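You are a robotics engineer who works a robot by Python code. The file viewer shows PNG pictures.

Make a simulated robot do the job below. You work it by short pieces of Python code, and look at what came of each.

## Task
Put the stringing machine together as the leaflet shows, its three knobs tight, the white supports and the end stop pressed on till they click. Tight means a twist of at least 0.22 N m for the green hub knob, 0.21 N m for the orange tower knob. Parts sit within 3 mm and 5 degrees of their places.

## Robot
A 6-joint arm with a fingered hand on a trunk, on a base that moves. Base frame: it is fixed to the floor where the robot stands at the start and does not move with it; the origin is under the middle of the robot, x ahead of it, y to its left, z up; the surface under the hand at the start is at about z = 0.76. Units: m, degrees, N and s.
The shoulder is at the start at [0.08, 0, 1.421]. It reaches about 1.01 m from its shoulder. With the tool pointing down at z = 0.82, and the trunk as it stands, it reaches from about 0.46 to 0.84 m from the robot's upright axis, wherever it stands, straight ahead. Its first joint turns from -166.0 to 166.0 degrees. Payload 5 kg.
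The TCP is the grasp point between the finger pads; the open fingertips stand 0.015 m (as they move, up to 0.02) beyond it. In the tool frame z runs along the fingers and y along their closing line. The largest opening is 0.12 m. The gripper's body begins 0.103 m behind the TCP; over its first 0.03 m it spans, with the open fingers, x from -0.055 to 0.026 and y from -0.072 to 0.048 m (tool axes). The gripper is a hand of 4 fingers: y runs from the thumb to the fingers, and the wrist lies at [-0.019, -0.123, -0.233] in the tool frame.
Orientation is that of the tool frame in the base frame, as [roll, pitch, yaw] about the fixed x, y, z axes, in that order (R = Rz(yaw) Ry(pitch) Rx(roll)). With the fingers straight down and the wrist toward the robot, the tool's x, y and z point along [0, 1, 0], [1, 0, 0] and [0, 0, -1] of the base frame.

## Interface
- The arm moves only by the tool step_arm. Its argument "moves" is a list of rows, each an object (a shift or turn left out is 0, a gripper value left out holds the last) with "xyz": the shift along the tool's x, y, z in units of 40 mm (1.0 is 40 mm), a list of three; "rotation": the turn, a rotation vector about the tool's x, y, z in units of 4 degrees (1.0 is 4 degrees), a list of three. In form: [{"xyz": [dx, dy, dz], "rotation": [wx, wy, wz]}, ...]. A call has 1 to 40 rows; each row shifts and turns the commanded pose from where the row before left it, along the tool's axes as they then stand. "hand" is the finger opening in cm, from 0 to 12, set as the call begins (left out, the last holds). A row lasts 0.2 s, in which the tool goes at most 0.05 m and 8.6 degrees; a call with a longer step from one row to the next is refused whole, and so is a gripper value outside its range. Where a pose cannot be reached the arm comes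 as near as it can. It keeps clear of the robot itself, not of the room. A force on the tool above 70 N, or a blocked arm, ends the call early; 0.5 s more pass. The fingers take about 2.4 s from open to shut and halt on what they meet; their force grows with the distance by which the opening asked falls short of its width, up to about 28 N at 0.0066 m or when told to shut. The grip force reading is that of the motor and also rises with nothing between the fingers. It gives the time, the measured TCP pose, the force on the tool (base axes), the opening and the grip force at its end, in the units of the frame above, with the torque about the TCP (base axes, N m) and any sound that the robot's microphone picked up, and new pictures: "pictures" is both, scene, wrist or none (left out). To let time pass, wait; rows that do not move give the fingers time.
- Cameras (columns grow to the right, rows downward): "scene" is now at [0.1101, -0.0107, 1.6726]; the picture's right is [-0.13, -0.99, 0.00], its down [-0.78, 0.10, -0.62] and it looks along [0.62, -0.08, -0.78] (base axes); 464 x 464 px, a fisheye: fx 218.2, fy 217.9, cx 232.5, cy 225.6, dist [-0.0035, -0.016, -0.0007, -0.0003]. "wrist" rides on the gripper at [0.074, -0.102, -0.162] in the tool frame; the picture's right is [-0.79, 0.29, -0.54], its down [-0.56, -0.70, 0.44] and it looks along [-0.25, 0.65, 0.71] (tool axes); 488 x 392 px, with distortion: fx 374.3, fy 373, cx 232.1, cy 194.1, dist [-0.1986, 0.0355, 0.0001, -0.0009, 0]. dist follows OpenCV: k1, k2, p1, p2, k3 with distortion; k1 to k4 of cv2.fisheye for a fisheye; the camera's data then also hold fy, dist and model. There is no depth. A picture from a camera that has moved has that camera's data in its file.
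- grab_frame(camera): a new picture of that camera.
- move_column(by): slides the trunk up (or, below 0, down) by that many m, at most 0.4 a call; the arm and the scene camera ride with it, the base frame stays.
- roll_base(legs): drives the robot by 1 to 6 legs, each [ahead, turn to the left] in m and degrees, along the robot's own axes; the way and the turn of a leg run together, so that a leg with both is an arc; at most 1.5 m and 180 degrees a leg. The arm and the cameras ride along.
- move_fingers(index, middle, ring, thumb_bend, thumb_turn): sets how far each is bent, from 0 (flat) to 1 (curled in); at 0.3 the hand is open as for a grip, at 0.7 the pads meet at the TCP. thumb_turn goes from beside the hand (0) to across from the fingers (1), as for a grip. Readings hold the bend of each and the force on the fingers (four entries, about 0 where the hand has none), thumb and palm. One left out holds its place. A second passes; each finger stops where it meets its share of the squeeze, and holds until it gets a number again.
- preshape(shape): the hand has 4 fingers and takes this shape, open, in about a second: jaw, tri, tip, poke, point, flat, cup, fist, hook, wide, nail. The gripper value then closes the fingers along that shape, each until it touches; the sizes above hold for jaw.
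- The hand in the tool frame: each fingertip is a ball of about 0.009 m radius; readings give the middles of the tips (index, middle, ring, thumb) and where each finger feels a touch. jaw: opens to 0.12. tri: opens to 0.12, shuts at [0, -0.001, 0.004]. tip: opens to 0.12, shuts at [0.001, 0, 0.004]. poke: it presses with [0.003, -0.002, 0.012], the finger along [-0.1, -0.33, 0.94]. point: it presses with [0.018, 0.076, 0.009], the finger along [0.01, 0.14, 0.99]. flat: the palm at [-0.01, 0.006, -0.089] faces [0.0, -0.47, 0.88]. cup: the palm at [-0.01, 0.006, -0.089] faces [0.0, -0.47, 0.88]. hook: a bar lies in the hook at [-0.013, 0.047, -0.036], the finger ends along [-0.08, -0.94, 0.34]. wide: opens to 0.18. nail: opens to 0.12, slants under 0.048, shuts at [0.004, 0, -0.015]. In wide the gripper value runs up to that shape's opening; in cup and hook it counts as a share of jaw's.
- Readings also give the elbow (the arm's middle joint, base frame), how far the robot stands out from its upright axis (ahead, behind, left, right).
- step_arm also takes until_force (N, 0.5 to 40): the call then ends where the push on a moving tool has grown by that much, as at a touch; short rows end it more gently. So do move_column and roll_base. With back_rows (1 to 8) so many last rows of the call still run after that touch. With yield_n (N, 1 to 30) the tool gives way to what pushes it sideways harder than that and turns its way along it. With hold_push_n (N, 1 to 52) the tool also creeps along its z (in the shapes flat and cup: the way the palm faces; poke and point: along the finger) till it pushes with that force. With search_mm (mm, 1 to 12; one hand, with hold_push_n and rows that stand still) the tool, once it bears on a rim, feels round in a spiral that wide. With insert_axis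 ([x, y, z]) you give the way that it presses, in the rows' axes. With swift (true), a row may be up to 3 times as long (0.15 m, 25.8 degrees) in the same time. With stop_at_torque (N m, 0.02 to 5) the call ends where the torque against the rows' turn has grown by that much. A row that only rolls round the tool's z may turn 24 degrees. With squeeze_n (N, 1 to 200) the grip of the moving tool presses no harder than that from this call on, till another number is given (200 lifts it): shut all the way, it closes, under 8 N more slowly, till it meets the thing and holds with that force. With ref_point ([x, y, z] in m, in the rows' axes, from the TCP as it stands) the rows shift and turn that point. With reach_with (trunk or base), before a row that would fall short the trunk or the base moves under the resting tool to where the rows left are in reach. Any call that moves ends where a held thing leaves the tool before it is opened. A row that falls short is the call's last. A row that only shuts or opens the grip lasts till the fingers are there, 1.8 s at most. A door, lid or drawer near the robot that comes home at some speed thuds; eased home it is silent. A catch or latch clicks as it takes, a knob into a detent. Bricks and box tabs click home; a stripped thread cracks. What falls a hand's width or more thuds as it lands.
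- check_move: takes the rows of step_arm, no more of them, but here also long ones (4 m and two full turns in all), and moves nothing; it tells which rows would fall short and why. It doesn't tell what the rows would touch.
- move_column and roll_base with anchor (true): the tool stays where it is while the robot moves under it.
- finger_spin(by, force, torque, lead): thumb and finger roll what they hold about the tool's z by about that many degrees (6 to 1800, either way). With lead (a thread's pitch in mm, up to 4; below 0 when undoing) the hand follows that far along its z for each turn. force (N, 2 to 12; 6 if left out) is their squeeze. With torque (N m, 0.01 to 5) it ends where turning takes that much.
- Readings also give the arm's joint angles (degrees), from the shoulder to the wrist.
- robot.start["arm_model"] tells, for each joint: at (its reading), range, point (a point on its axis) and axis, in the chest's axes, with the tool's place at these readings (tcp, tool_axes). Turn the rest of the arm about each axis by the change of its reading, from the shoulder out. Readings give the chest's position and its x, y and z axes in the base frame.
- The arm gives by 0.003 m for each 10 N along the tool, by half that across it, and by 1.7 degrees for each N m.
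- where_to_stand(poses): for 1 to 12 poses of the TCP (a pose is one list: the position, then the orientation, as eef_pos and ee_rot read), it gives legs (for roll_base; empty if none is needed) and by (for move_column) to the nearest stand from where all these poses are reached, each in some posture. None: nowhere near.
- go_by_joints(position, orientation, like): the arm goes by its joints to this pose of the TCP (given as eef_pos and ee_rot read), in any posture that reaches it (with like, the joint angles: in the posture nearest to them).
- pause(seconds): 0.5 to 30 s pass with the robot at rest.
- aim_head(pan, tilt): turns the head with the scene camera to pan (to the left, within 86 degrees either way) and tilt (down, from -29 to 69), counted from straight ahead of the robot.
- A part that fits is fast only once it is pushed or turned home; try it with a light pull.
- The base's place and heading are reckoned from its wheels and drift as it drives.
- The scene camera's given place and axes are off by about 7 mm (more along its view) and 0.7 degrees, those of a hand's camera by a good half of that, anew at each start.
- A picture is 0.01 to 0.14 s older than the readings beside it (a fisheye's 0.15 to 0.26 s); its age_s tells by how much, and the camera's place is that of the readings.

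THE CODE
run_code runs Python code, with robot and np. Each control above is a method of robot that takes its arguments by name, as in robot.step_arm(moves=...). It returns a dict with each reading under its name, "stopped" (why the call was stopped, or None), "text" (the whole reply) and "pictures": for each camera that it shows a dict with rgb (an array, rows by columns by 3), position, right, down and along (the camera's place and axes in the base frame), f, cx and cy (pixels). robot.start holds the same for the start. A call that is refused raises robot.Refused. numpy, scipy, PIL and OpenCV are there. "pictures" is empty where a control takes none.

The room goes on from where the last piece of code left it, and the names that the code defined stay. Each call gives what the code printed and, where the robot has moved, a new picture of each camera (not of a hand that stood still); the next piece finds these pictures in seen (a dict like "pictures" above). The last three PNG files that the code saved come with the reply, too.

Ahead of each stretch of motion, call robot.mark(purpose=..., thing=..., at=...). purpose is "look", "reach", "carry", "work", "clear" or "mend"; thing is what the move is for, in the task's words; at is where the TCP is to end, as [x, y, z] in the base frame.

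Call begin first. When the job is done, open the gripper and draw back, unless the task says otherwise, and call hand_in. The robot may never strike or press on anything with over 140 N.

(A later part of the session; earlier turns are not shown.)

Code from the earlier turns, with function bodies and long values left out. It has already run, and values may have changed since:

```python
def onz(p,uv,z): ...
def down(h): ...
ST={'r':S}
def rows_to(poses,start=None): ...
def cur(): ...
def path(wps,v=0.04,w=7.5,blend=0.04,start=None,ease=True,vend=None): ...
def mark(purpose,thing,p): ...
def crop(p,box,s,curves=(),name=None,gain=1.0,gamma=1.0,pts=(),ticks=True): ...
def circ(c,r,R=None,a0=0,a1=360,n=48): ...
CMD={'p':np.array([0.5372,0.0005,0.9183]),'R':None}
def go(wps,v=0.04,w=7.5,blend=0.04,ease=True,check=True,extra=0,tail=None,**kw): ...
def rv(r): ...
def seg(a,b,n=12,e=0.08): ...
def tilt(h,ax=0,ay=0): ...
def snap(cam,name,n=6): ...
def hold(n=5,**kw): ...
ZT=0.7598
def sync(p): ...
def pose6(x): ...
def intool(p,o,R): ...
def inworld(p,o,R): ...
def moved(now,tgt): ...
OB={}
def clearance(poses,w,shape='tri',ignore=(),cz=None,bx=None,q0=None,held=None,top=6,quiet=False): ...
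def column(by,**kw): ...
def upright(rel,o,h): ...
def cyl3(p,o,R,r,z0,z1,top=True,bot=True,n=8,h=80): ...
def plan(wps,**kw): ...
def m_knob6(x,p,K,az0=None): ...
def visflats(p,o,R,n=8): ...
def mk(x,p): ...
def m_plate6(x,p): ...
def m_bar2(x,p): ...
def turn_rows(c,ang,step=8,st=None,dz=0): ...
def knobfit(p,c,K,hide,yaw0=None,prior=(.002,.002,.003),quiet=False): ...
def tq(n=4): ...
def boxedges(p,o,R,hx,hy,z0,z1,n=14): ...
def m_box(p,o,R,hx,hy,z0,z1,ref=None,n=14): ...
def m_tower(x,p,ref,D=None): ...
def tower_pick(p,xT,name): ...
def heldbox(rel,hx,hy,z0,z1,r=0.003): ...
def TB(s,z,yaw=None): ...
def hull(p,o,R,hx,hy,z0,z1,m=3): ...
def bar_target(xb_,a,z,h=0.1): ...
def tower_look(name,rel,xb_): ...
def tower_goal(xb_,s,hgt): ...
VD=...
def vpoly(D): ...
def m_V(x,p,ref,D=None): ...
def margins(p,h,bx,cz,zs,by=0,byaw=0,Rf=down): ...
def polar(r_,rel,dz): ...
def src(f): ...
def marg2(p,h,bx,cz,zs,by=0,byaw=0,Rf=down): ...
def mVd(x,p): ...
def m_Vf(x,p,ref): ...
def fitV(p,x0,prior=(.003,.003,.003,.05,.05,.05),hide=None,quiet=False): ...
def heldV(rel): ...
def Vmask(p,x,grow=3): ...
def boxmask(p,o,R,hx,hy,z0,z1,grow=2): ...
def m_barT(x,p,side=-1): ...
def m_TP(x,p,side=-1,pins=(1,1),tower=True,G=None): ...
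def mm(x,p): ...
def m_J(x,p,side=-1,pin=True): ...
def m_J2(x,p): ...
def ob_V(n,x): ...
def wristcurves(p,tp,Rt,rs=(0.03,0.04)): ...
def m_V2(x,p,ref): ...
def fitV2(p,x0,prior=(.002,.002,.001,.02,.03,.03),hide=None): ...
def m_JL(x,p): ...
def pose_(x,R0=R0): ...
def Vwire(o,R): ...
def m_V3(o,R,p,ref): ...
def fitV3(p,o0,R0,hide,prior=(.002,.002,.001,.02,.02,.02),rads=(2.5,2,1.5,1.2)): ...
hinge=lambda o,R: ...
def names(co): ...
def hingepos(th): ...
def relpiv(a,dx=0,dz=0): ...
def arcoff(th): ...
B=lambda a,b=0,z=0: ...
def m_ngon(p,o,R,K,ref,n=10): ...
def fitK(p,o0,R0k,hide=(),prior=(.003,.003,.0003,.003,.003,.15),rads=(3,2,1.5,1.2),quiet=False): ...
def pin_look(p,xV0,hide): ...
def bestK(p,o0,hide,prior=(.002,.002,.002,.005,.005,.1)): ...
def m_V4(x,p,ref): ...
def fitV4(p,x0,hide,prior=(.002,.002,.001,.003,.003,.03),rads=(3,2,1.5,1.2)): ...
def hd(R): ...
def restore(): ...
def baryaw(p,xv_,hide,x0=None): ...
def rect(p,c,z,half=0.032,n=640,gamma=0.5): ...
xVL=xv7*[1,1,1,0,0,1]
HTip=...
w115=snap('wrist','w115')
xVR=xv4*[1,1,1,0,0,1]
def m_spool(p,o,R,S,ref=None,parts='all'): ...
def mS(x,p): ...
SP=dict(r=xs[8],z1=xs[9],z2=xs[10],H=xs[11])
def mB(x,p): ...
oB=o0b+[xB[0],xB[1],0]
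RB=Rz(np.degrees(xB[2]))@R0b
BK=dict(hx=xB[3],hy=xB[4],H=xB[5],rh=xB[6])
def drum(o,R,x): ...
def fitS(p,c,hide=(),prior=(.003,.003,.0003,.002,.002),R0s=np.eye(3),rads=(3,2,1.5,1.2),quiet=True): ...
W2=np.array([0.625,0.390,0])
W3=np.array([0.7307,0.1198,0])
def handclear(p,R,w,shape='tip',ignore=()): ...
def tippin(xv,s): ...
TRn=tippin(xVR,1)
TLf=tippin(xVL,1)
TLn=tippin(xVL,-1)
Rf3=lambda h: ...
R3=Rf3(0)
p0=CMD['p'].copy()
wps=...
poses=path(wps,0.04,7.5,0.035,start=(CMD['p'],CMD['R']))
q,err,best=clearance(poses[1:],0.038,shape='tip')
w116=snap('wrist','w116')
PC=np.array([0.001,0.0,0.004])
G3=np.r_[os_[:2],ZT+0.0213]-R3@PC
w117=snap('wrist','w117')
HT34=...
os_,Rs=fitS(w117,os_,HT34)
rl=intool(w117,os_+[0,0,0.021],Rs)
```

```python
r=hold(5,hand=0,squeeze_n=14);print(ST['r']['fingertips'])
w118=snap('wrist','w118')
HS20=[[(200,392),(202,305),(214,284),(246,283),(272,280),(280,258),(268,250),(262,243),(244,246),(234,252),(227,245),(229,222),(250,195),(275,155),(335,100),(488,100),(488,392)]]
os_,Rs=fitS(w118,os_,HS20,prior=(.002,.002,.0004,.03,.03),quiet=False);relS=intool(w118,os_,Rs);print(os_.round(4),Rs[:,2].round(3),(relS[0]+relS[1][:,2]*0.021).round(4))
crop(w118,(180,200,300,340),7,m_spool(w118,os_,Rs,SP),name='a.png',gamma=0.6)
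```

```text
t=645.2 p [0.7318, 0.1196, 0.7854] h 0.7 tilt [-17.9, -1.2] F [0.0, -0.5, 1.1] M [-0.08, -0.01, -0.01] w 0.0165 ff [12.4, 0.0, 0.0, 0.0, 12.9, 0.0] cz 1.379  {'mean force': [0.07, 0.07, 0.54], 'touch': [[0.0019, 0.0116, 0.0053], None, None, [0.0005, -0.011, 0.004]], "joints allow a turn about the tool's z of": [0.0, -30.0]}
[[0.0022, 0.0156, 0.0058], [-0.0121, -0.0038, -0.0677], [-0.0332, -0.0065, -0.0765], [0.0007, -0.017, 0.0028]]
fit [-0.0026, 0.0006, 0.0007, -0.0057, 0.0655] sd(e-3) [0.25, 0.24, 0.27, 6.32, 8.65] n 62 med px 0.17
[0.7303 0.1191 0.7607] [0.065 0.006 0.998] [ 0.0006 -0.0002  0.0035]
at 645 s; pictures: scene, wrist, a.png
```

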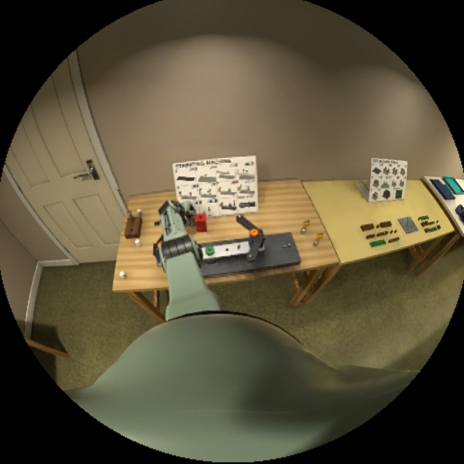

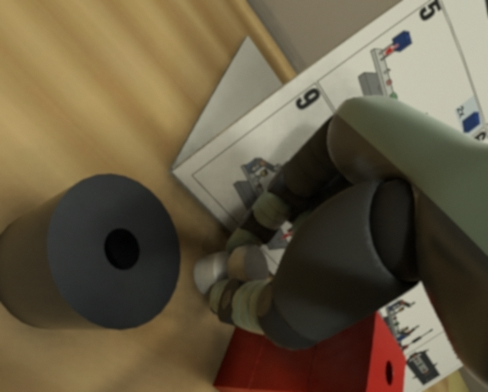

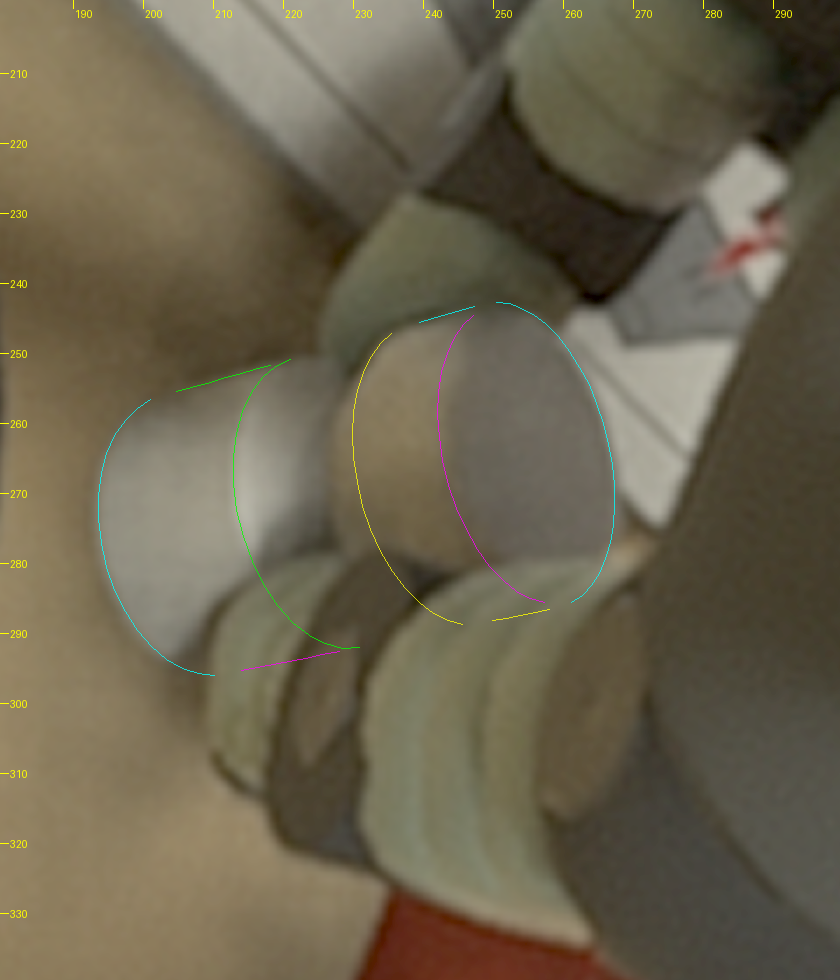

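```python
sync(w118);del OB['white3']
def heldS(rel): return heldbox(rel,0.009,0.009,0.002,0.033,r=0.004)
pt,Rt=upright(relS,TRn+[0,0,0.031],-8)
mark('carry','white support 1',pt-[0,0,0.031])
p0=CMD['p'].copy()
wps=[(p0+[-0.004,0.002,0.10],None),(np.array([0.64,0.06,0.965]),None),(np.array([0.47,-0.075,0.995]),Rt),(pt,Rt)]
poses=path(wps,0.035,7.5,0.03,start=(CMD['p'],CMD['R']))
q,err,best=clearance(poses,0.02,shape='tip',held=heldS(relS),ignore=('table',));print(len(poses));assert err<1e-3 and min(v[0] for v in best.values())>0.006
print(robot.check_move(moves=rows_to(poses+[(pt-[0,0,0.036],Rt)],(CMD['p'],CMD['R'])))['text'][:200])
go(wps,v=0.035,w=7.5,blend=0.03)
w119=snap('wrist','w119');s119=snap('scene','s119')
o0,R0s=inworld(w119,*relS)
os_,Rs=fitS(w119,o0,HS20,prior=(.001,.001,.001,.03,.03),R0s=R0s,quiet=False);relS=intool(w119,os_,Rs);print(os_.round(4),Rs[:,2].round(3),(relS[0]+relS[1][:,2]*0.021).round(4))
crop(w119,(110,190,300,370),5.2,m_spool(w119,os_,Rs,SP)+m_V4(xVR,w119,pose6(xVR))+cyl3(w119,TRn,np.eye(3),0.004,0,0.0125),name='a.png',gamma=0.6)
```

```text
ik err 0.0000 elbow x 0.12 q [11.0, 1.0, 137.0, -12.0, -94.0, -14.0] min margin 10 step 11 | drum-curled 12mm@0, block-curled 15mm@0, VRp1-HELD 16mm@17, leaflet-finger 20mm@0, VLp1-arm 23mm@0, VLw1-arm 23mm@0
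18
every row is in reach
fingertips at the last pose, as now bent (base frame): [[0.62, 0.012, 0.939], [0.604, 0.034, 1.01], [0.591, 0.022, 1.025], [0.592, 0.03, 0.939]]
t=649.2 p [0.4072, -0.1271, 0.9806] h -7.3 tilt [-18.3, -2.5] F [-0.2, -0.4, 0.3] M [-0.01, 0.02, -0.02] w 0.0165 ff [12.0, 0.0, 0.0, 0.1, 12.1, 0.0] cz 1.379  {'touch': [[0.0019, 0.0116, 0.0049], None, None, [0.0008, -0.0119, 0.0039]], "joints allow a turn about the tool's z of": [80.0, -50.0]}
   read-cmd mm [0.6, -0.5, 0.6] deg [-0.24, -0.11, -0.02]
fit [-0.0004, 0.0022, 0.0004, 0.0445, -0.0022] sd(e-3) [0.2, 0.23, 0.23, 4.62, 6.66] n 68 med px 0.17
[ 0.4066 -0.125   0.9559] [-0.004 -0.043  0.999] [ 0.0016 -0.0008  0.0027]
at 649 s; pictures: scene, wrist, a.png
```

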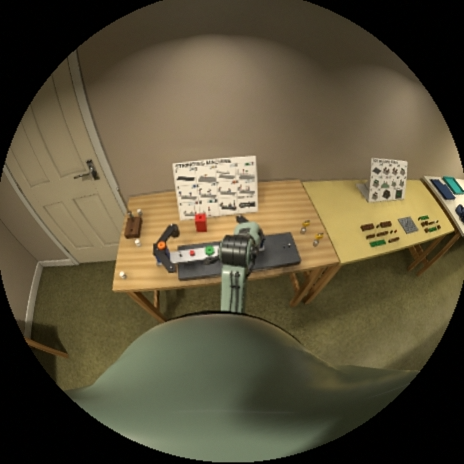

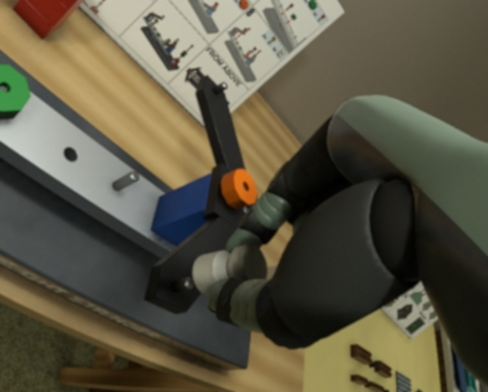

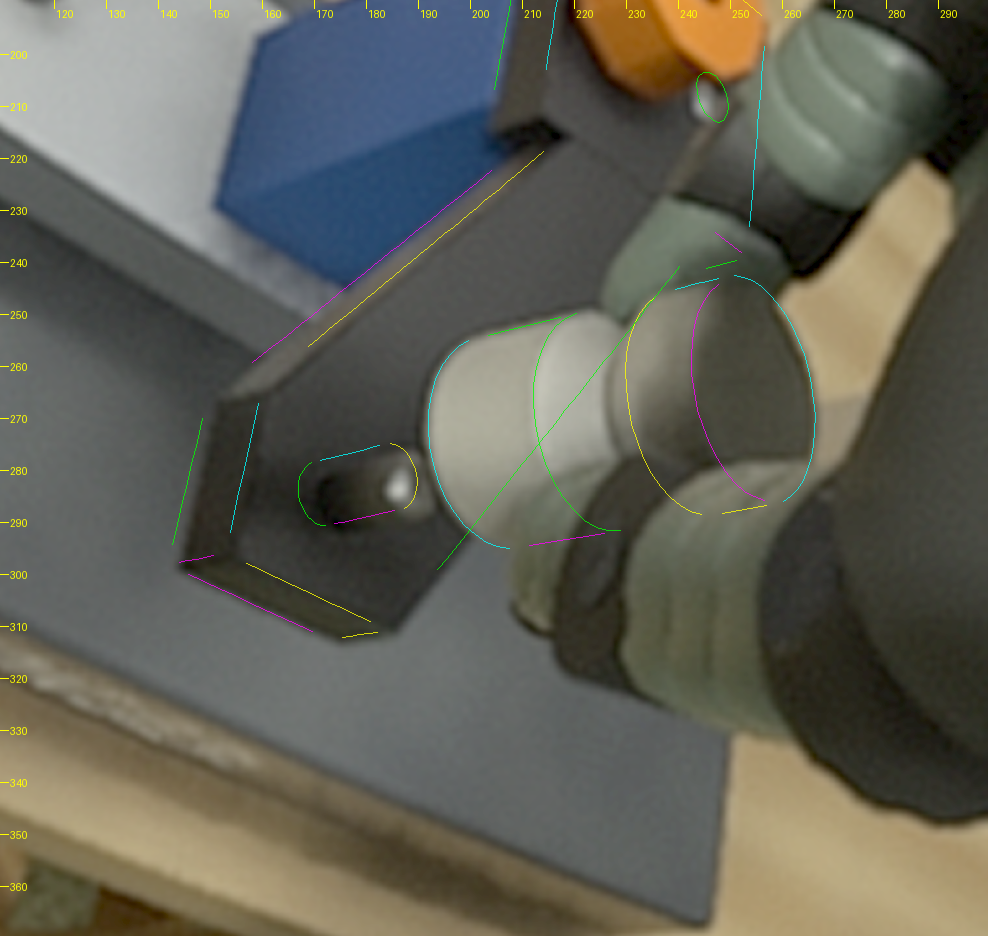

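```python
import inspect
print(cur(), CMD)
print(xVR, xVL, relS, SP)
```

```text
(array([ 0.40722786, -0.12708512,  0.9806    ]), array([[ 0.1461988 ,  0.98840164,  0.04108663],
       [ 0.94083808, -0.1260891 , -0.31452384],
       [-0.3056953 ,  0.08463887, -0.94835997]])) {'p': array([ 0.40679639, -0.1267364 ,  0.98018898]), 'R': array([[ 0.14555217,  0.98854529,  0.03990969],
       [ 0.94178   , -0.12608273, -0.31169469],
       [-0.3030924 ,  0.08295399, -0.94934379]])}
[ 0.51028323 -0.17318152  0.9138     -0.         -0.          1.64371665] [ 0.48480828  0.22496389  0.91419088  0.          0.         -1.51178843] (array([ 0.00881908, -0.00254695,  0.02237814]), array([[ 0.01740375,  0.93883056, -0.34393936],
       [ 0.99625229,  0.01286653,  0.08553257],
       [ 0.0847259 , -0.34413896, -0.93508818]])) {'r': np.float64(0.012045092846299149), 'z1': np.float64(0.015035352055115638), 'z2': np.float64(0.027065139034758018), 'H': np.float64(0.034870222552504736)}
at 649 s; pictures: none, as the robot has not moved
```

```python
print(VD)
sync(w119)
crop(w119,(0,0,488,392),2,name='a.png')
crop(w119,(130,200,290,340),6,name='b.png')
```

```text
{'hs': np.float64(0.026830311250157515), 'hw': np.float64(0.025124295213536166), 'T': np.float64(0.010719901695487257), 'si': np.float64(0.018907530525838705), 's1': np.float64(0.0660686384031014), 't1': np.float64(0.09055185005540331), 't2': np.float64(0.1127240100852596), 's2': np.float64(0.038655177522227795), 'so': np.float64(-0.01608246363952872), 'ps': 0.0535, 'pt': 0.1, 'd': 0.0136, 'rh': np.float64(0.0045452682040345044), 'ph': 0.013}
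at 649 s; pictures: a.png, b.png
```

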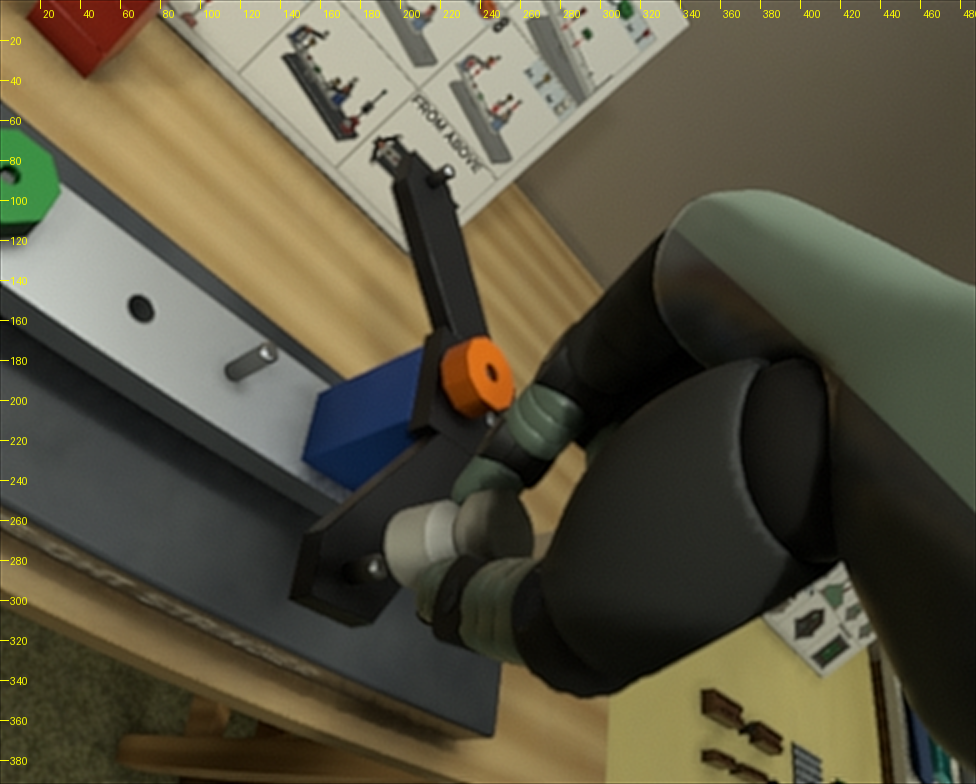

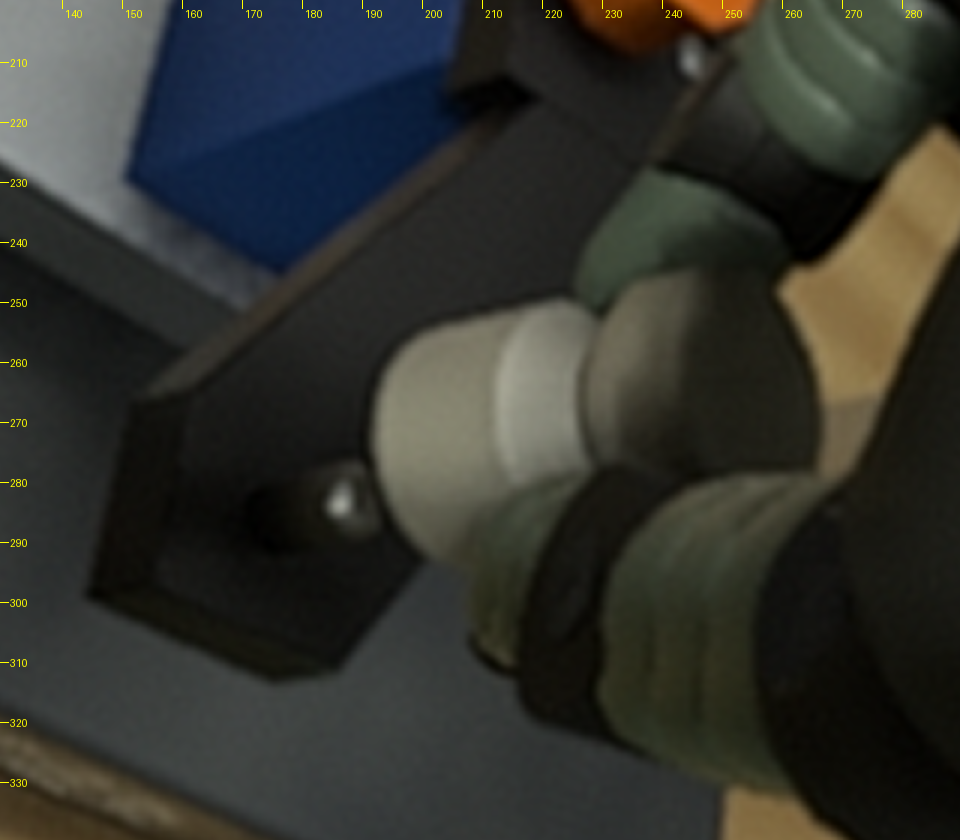

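```python
SM=[[(188,245),(232,240),(270,240),(270,300),(200,298),(188,285)]]
hide=list(HS20) if isinstance(HS20[0][0],(list,tuple,np.ndarray)) else [HS20]
print(np.array(HS20,dtype=object).shape if True else 0)
xv=fitV4(w119,xVR,hide+SM+[[(215,160),(262,160),(262,215),(215,215)]],prior=(.002,.002,.0003,.002,.002,.03),rads=(4,3,2,1.5,1.2))
print(tippin(xv,1),tippin(xv,-1))
crop(w119,(130,200,290,340),6,curves=m_V4(xv,w119,pose6(xv))+m_spool(w119,os_,Rs,SP),name='b.png',gamma=0.6)
crop(w119,(160,265,205,305),20,curves=m_V4(xv,w119,pose6(xv)),name='c.png',gamma=0.45)
crop(w119,(180,60,260,140),10,curves=m_V4(xv,w119,pose6(xv)),name='a.png',gamma=0.6)
```

```text
(1, 17, 2)
V [ 0.51   -0.1746  0.913 ] [1.00e-02 4.40e-01 9.39e+01] inner hole [ 0.5092 -0.161   0.9237]
[ 0.40668452 -0.12797557  0.92451118] [ 0.60621617 -0.1143828   0.92297522]
at 649 s; pictures: b.png, c.png, a.png
```

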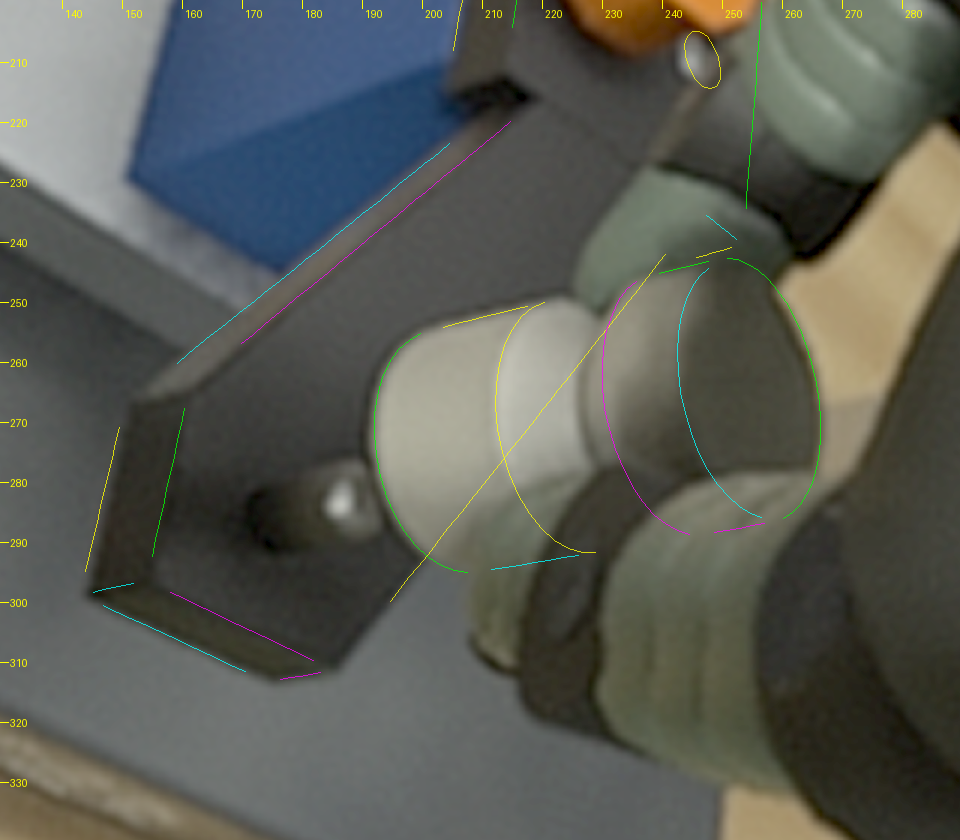

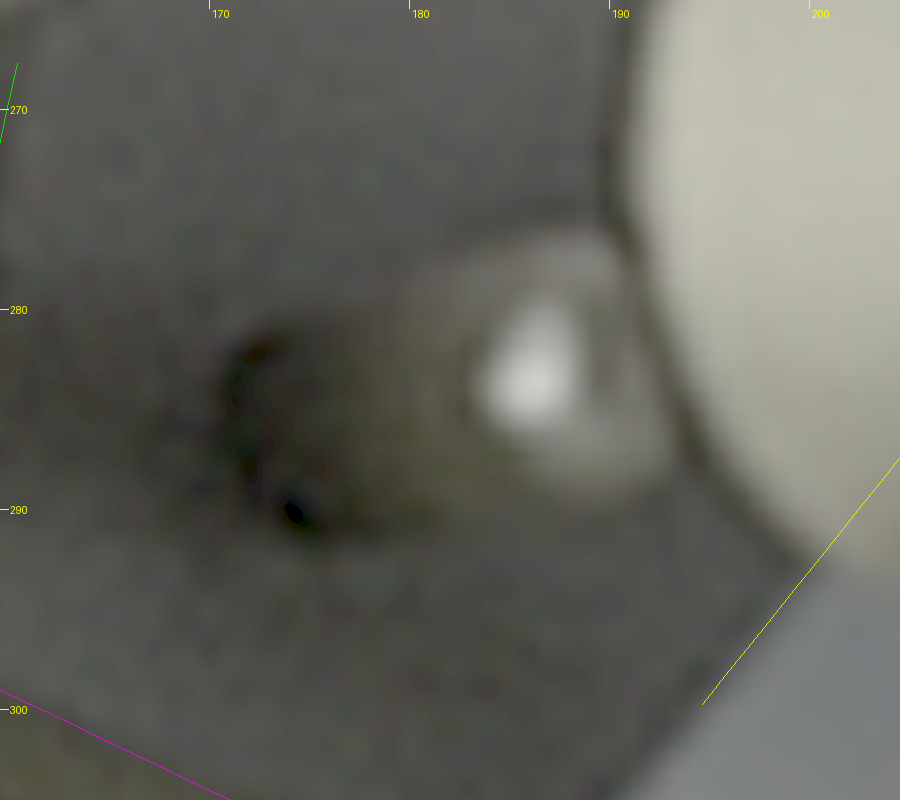

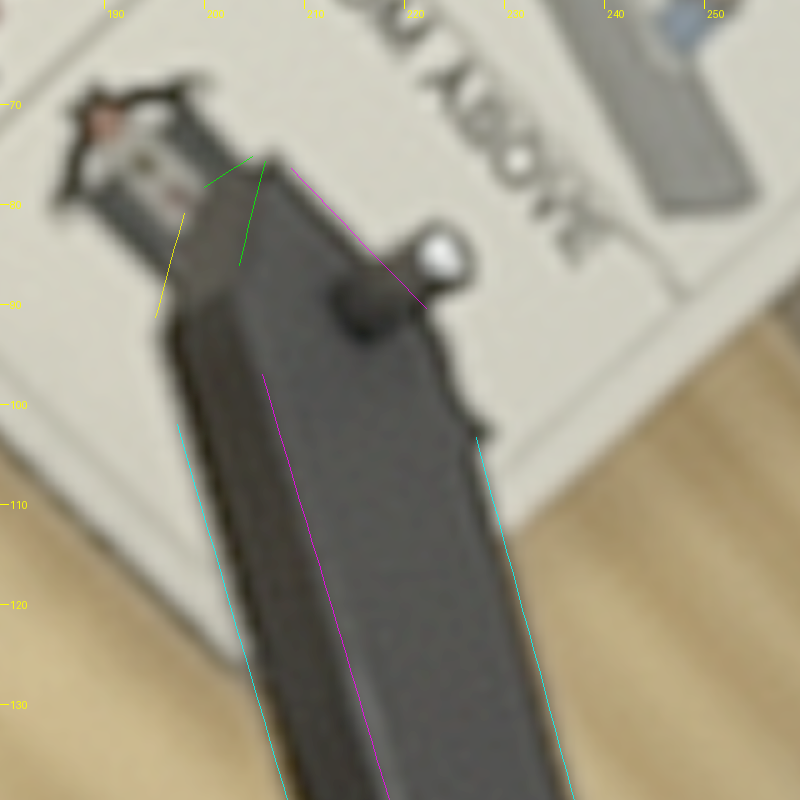

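```python
def m_pin(p,o,r=0.004,H=0.0125,ref=None):
    ref=o if ref is None else ref
    cl=p['position']-ref;a=np.degrees(np.arctan2(cl[1],cl[0]));I=np.eye(3)
    out=[circ(o,r,I,a-80,a+80,14),circ(o+[0,0,H],r,I,a+95,a+265,14)]
    for s in(1,-1):
        t=np.radians(a+s*89);d=np.array([r*np.cos(t),r*np.sin(t),0]);out.append(seg(o+d,o+d+[0,0,H],8,0.05))
    return out
pn=tippin(xv,1)
crop(w119,(160,265,205,305),20,curves=m_pin(w119,pn),name='c.png',gamma=0.45)
pf=tippin(xv,-1)
crop(w119,(200,70,240,105),20,curves=m_pin(w119,pf),name='a.png',gamma=0.6)
print(onz(w119,(175.3,285.8),0.9245),onz(w119,(188.7,282.7),0.937))
```

```text
[ 0.40723481 -0.13030672  0.9245    ] [ 0.40714233 -0.1300851   0.937     ]
at 649 s; pictures: c.png, a.png
```

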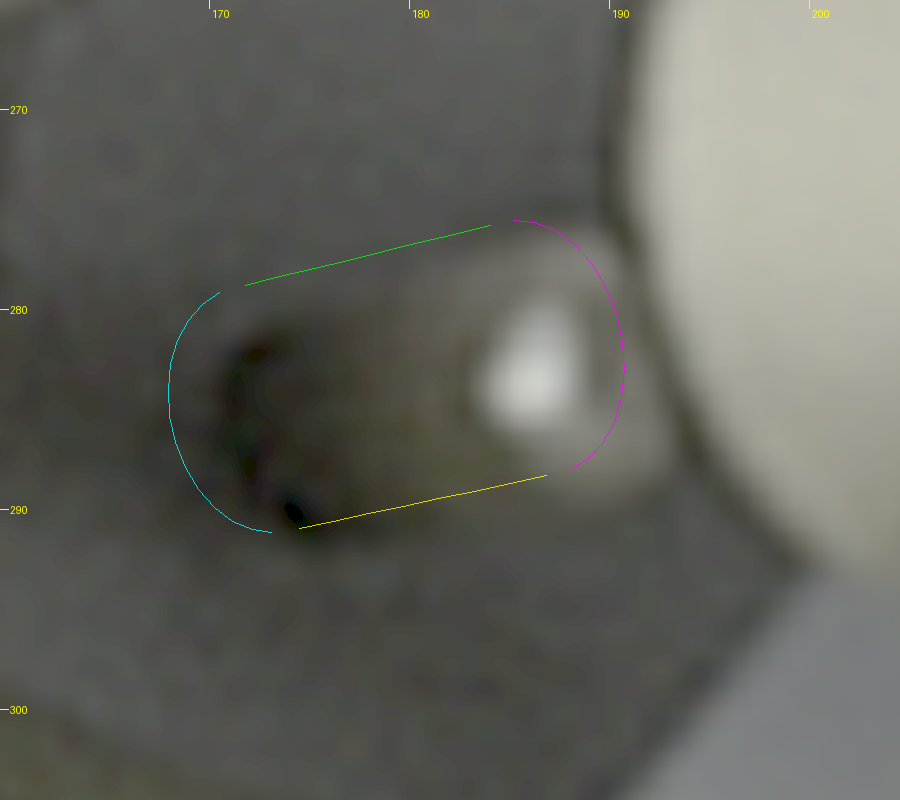

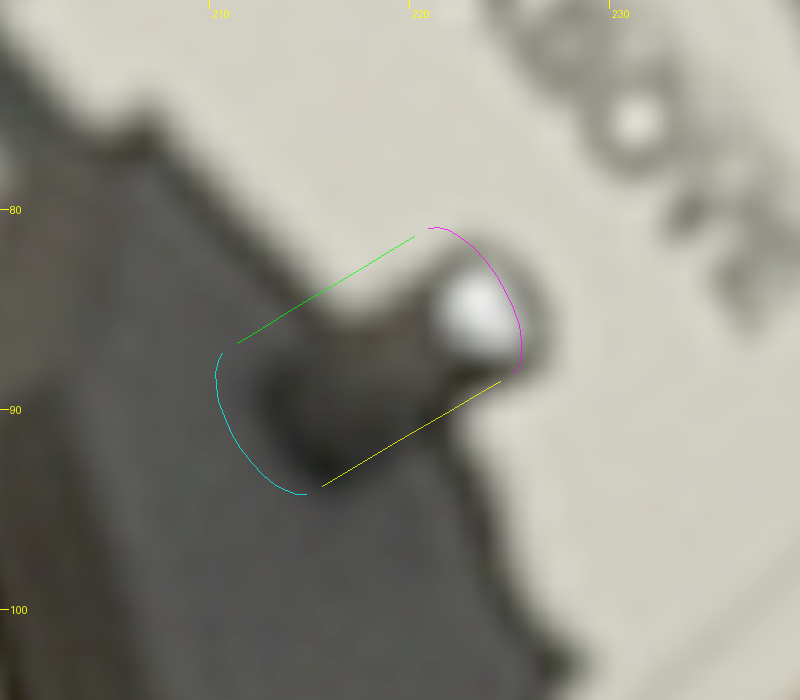

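```python
PN=np.array([0.4072,-0.1302,0.9245])
def alignS(o,R,tgt):
    ax=np.cross(R[:,2],[0,0,1.]);s=np.linalg.norm(ax);D=rv(ax/s*np.arcsin(s)) if s>1e-9 else np.eye(3)
    return moved((o,R),(tgt,D@R))
sync(w119)
mark('carry','white support',PN+[0,0,0.025])
tg=alignS(os_,Rs,PN+[0,0,0.017])
r=go([tg],v=0.008,extra=1)
w120=snap('wrist','w120')
o1,R1=inworld(w120,*relS)
print(o1,R1[:,2])
crop(w120,(130,200,290,340),6,curves=m_spool(w120,o1,R1,SP)+m_pin(w120,PN),name='b.png',gamma=0.6)
```

```text
t=650.3 p [0.4059, -0.13, 0.9652] h -6.9 tilt [-20.4, -2.2] F [0.2, -0.4, -0.9] M [-0.02, -0.01, 0.04] w 0.0164 ff [12.3, 0.1, 0.1, 0.0, 12.4, 0.0] cz 1.379  {'touch': [[0.002, 0.0109, 0.0045], None, None, [0.0002, -0.0112, 0.0037]], "joints allow a turn about the tool's z of": [80.0, -50.0]}
   read-cmd mm [-1.7, 0.8, -0.5] deg [0.25, 0.18, 0.12]
[ 0.40631087 -0.12943735  0.94099295] [ 0.00251657 -0.00376124  0.99998976]
at 650 s; pictures: scene, wrist, b.png
```

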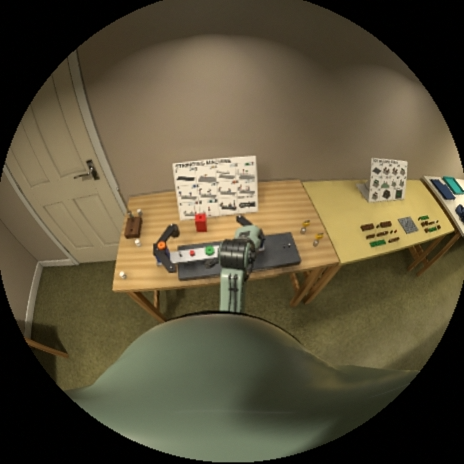

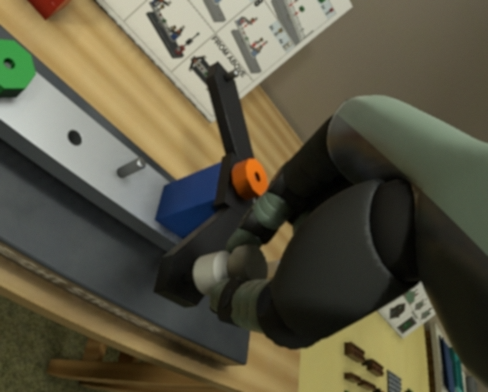

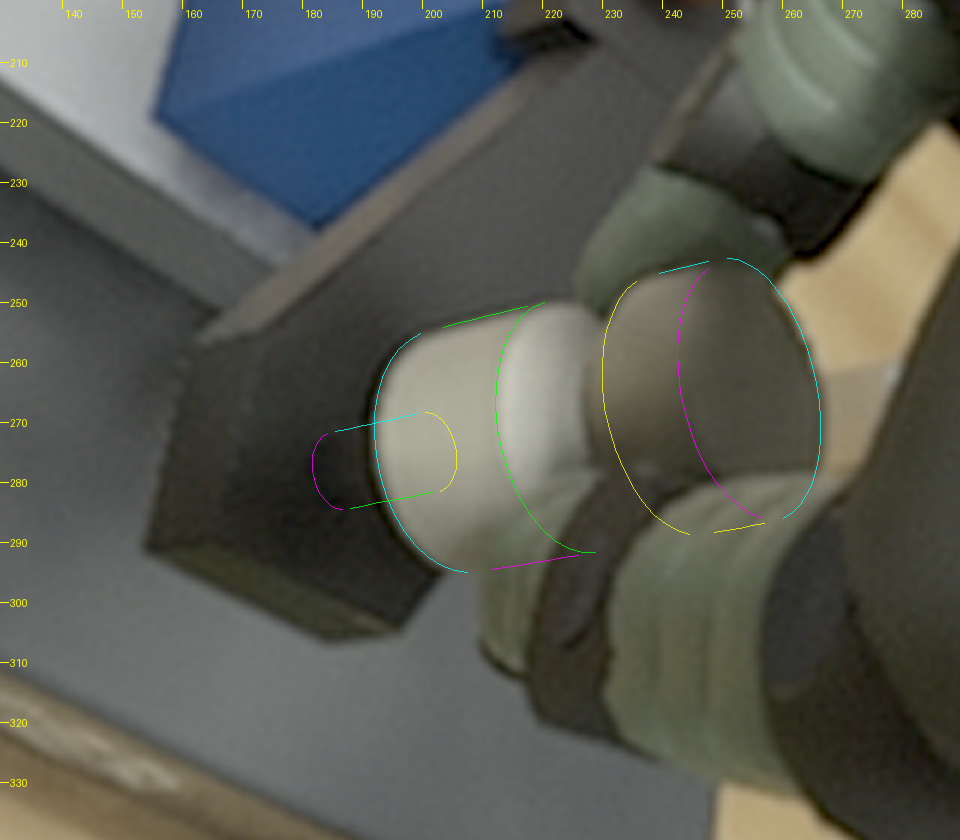

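```python
o,R=pose6(xv);print(R.T@(PN-o))
pfar=onz(w119,(216.3,90.2),0.923);print(pfar,R.T@(pfar-o))
pinV=R.T@(PN-o)
xv2=fitV4(w120,xv,hide+SM+[[(225,150),(272,150),(272,205),(225,205)]],prior=(.002,.002,.0003,.002,.002,.03),rads=(4,3,2,1.5,1.2))
o,R=pose6(xv2);pn2=o+R@pinV;print(pn2,o1-pn2)
crop(w120,(140,235,240,320),9,curves=m_V4(xv2,w120,pose6(xv2))+m_pin(w120,pn2),name='b.png',gamma=0.4)
```

```text
[0.05124567 0.09963683 0.01071309]
[ 0.61116517 -0.11790099  0.923     ] [ 0.04965362 -0.10469811  0.01078347]
V [ 0.5098 -0.1742  0.9136] [8.000e-02 1.900e-01 9.379e+01] inner hole [ 0.5089 -0.1606  0.9243]
[ 0.40703066 -0.1296314   0.92467293] [-0.00071979  0.00019405  0.01632002]
at 650 s; pictures: b.png
```

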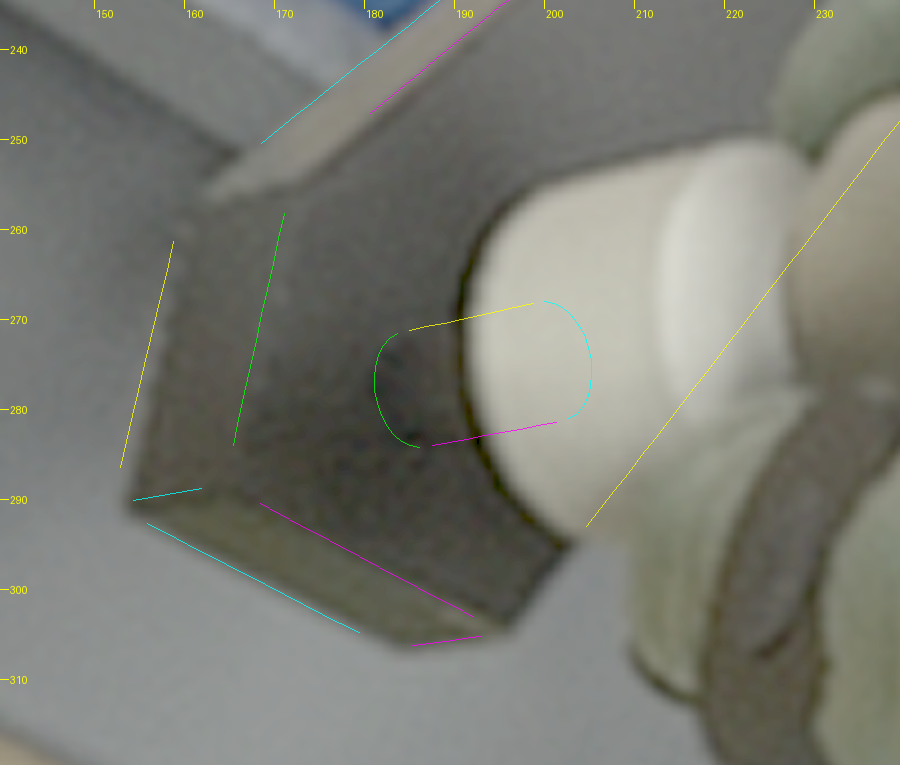

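```python
mark('carry','white support',PN+[0,0,0.025])
p0=CMD['p']+[0.0007,-0.0002,0]
r=go([(p0+[0,0,-0.002],CMD['R']),(p0+[0,0,-0.018],CMD['R'])],v=0.003,blend=0.001,ease=False,until_force=4)
print(r['text'][:300])
w121=snap('wrist','w121')
o1,R1=inworld(w121,*relS);print(o1,R1[:,2])
crop(w121,(130,200,290,340),6,curves=m_spool(w121,o1,R1,SP),name='b.png',gamma=0.6)
```

```text
t=651.5 p [0.4089, -0.1303, 0.9621] h -6.8 tilt [-20.4, -2.2] F [0.7, 0.1, 1.6] M [-0.02, -0.01, -0.02] w 0.0164 ff [13.0, 0.0, 0.1, 0.0, 12.6, 0.1] cz 1.379 STOP:stopped in row 3: the force on the tool changed by as much as was asked; the commanded pose now lies on the row's line, as far along as the tool got {'touch': [[0.0024, 0.0111, 0.0048], None, None, [0.0002, -0.0103, 0.0039]], "joints allow a turn about the tool's z of": [80.0, -50.0], 'stopped in row 3': "the force on the tool changed by as much as was asked; the commanded pose now lies on the row's line, as far along as the tool got"}
t: 651.5
eef_pos: [0.6068, 0.0163, 0.9621]
ee_rot: [175.0, 19.9, 54.4]
wrist_force: [0.7, -0.2, 1.6]
wrist_torque: [-0.02, 0.0, -0.02]
width: 0.0164
finger_force: 13.8
shape: tip
bend: [0.65, 1.0, 1.0, 0.64, 1.0]
finger forces: [13.0, 0.0, 0.1, 0.0, 12.6, 0.1]
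fingertips: [[0.0022, 0.0156, 0.0058], 
[ 0.40803684 -0.12963066  0.93837549] [ 0.00287494 -0.00483189  0.99998419]
at 651 s; pictures: scene, wrist, b.png
```

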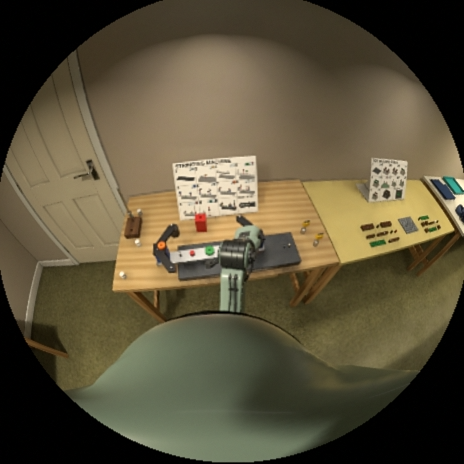

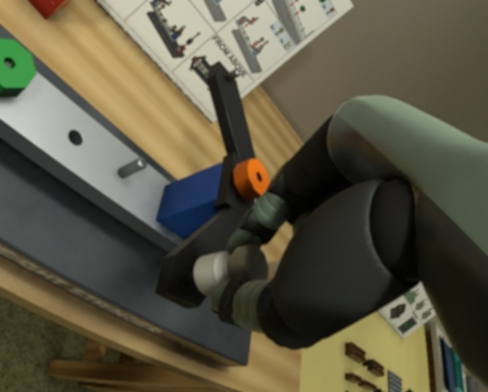

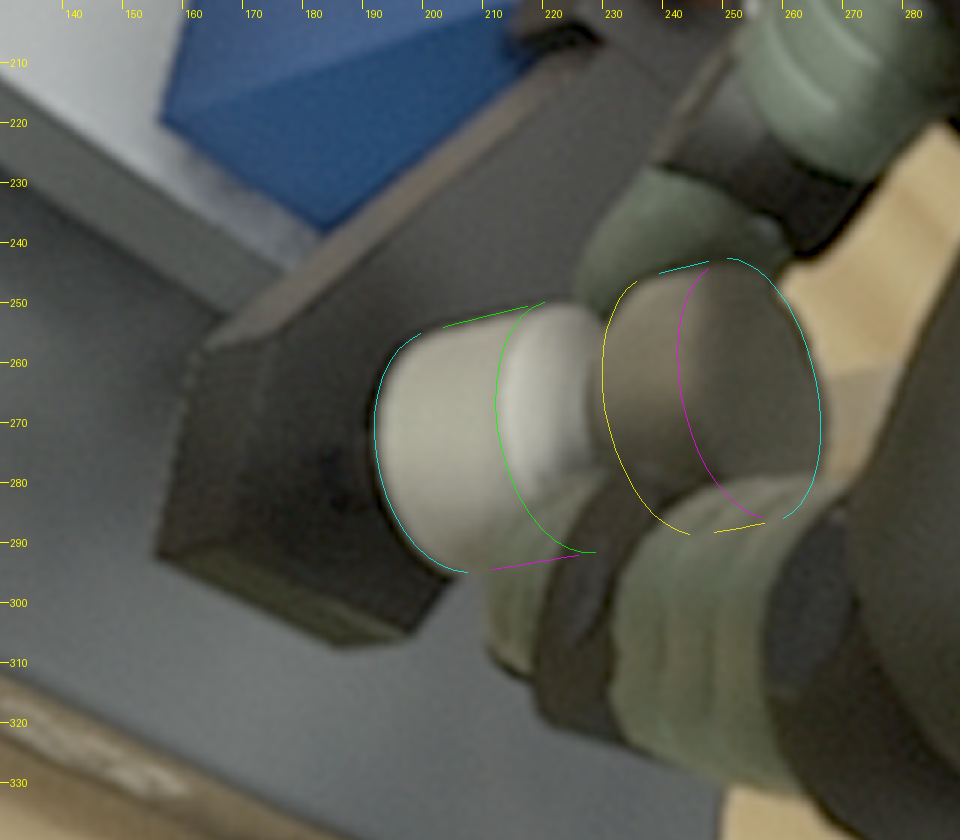

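```python
xv3=fitV4(w121,xv2,hide+SM+[[(225,150),(272,150),(272,205),(225,205)]],prior=(.002,.002,.0003,.002,.002,.03),rads=(4,3,2,1.5,1.2))
o,R=pose6(xv3);pn3=o+R@pinV
o2,R2=fitS(w121,o1,hide,prior=(.002,.002,.0005,.05,.05),R0s=R1)
print(pn3,o2-pn3,R2[:,2],o1-pn3)
crop(w121,(140,235,240,320),9,curves=m_V4(xv3,w121,pose6(xv3))+m_pin(w121,pn3)+m_spool(w121,o2,R2,SP),name='b.png',gamma=0.4)
print(r['text'])
```

```text
V [ 0.5103 -0.1738  0.913 ] [ 0.11  0.36 93.83] inner hole [ 0.5095 -0.1602  0.9237]
[ 0.40754678 -0.12933195  0.92443396] [-0.00021135 -0.00029139  0.01465133] [ 0.01279845 -0.01314496  0.99983169] [ 0.00049006 -0.0002987   0.01394153]
t: 651.5
eef_pos: [0.6068, 0.0163, 0.9621]
ee_rot: [175.0, 19.9, 54.4]
wrist_force: [0.7, -0.2, 1.6]
wrist_torque: [-0.02, 0.0, -0.02]
width: 0.0164
finger_force: 13.8
shape: tip
bend: [0.65, 1.0, 1.0, 0.64, 1.0]
finger forces: [13.0, 0.0, 0.1, 0.0, 12.6, 0.1]
fingertips: [[0.0022, 0.0156, 0.0058], [-0.0118, -0.0019, -0.0694], [-0.0333, -0.0056, -0.0776], [-0.0009, -0.0171, 0.0032]]
touch: [[0.0024, 0.0111, 0.0048], -, -, [0.0002, -0.0103, 0.0039]]
joint angles: [10.6, -1.2, 0.0, 134.8, -13.9, -89.6, -14.4]
elbow: [0.3052, 0.3104, 0.9716]
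joints allow a turn about the tool's z of: [80.0, -50.0]
trunk travel left (down, up): [-0.659, 0.181]
robot x, y, heading: [0.2119, 0.365, -26.2]
stands out: [0.559, 0.296, 0.338, 0.338]
chest position: [0.2091, 0.3634, 1.379]
chest axes: [[0.8966, -0.4429, 0.0002], [0.4429, 0.8966, 0.0], [-0.0002, 0.0001, 1.0]]
head pan, tilt: [-7.6, 51.5]
stopped in row 3: the force on the tool changed by as much as was asked; the commanded pose now lies on the row's line, as far along as the tool got
at 651 s; pictures: b.png
```

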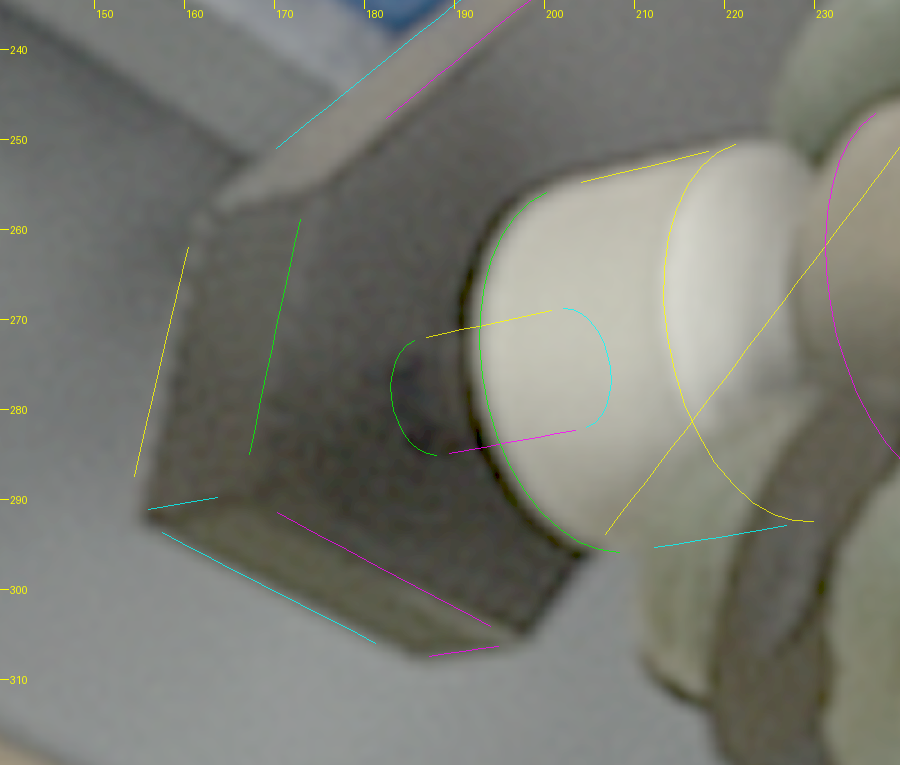

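```python
mark('work','white support',PN+[0,0,0.025])
dn=lambda:(CMD['R'].T@[0,0,-1.]).tolist()
r=hold(8,hold_push_n=6,insert_axis=dn(),squeeze_n=16)
w122=snap('wrist','w122')
o1,R1=inworld(w122,*relS)
xv3=fitV4(w122,xv2,hide+SM+[[(225,150),(272,150),(272,205),(225,205)]],prior=(.002,.002,.0003,.002,.002,.03),rads=(4,3,2,1.5,1.2))
o,R=pose6(xv3);pn3=o+R@pinV
o2,R2=fitS(w122,o1,hide,prior=(.002,.002,.0005,.05,.05),R0s=R1)
print(pn3,o2-pn3,R2[:,2],o1-pn3)
crop(w122,(140,225,280,320),7,curves=m_V4(xv3,w122,pose6(xv3))+m_pin(w122,pn3)+m_spool(w122,o2,R2,SP),name='b.png',gamma=0.5)
```

```text
t=653.2 p [0.4088, -0.1304, 0.9616] h -6.9 tilt [-20.4, -2.5] F [0.1, -0.4, 6.9] M [0.01, 0.03, -0.01] w 0.0165 ff [15.9, 0.0, 0.0, 0.1, 16.2, 0.0] cz 1.3791  {'mean force': [0.04, -0.59, 5.3], 'touch': [[0.0026, 0.0117, 0.0048], None, None, [0.0007, -0.011, 0.005]], "joints allow a turn about the tool's z of": [80.0, -50.0]}
V [ 0.5103 -0.1738  0.9131] [8.000e-02 3.100e-01 9.374e+01] inner hole [ 0.5095 -0.1603  0.9238]
[ 0.40759146 -0.12920579  0.9243929 ] [-9.33031387e-05 -1.56981616e-04  1.45266111e-02] [-0.0042037  -0.03721473  0.99929845] [ 0.00062504 -0.00071521  0.01344414]
at 653 s; pictures: scene, wrist, b.png
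```

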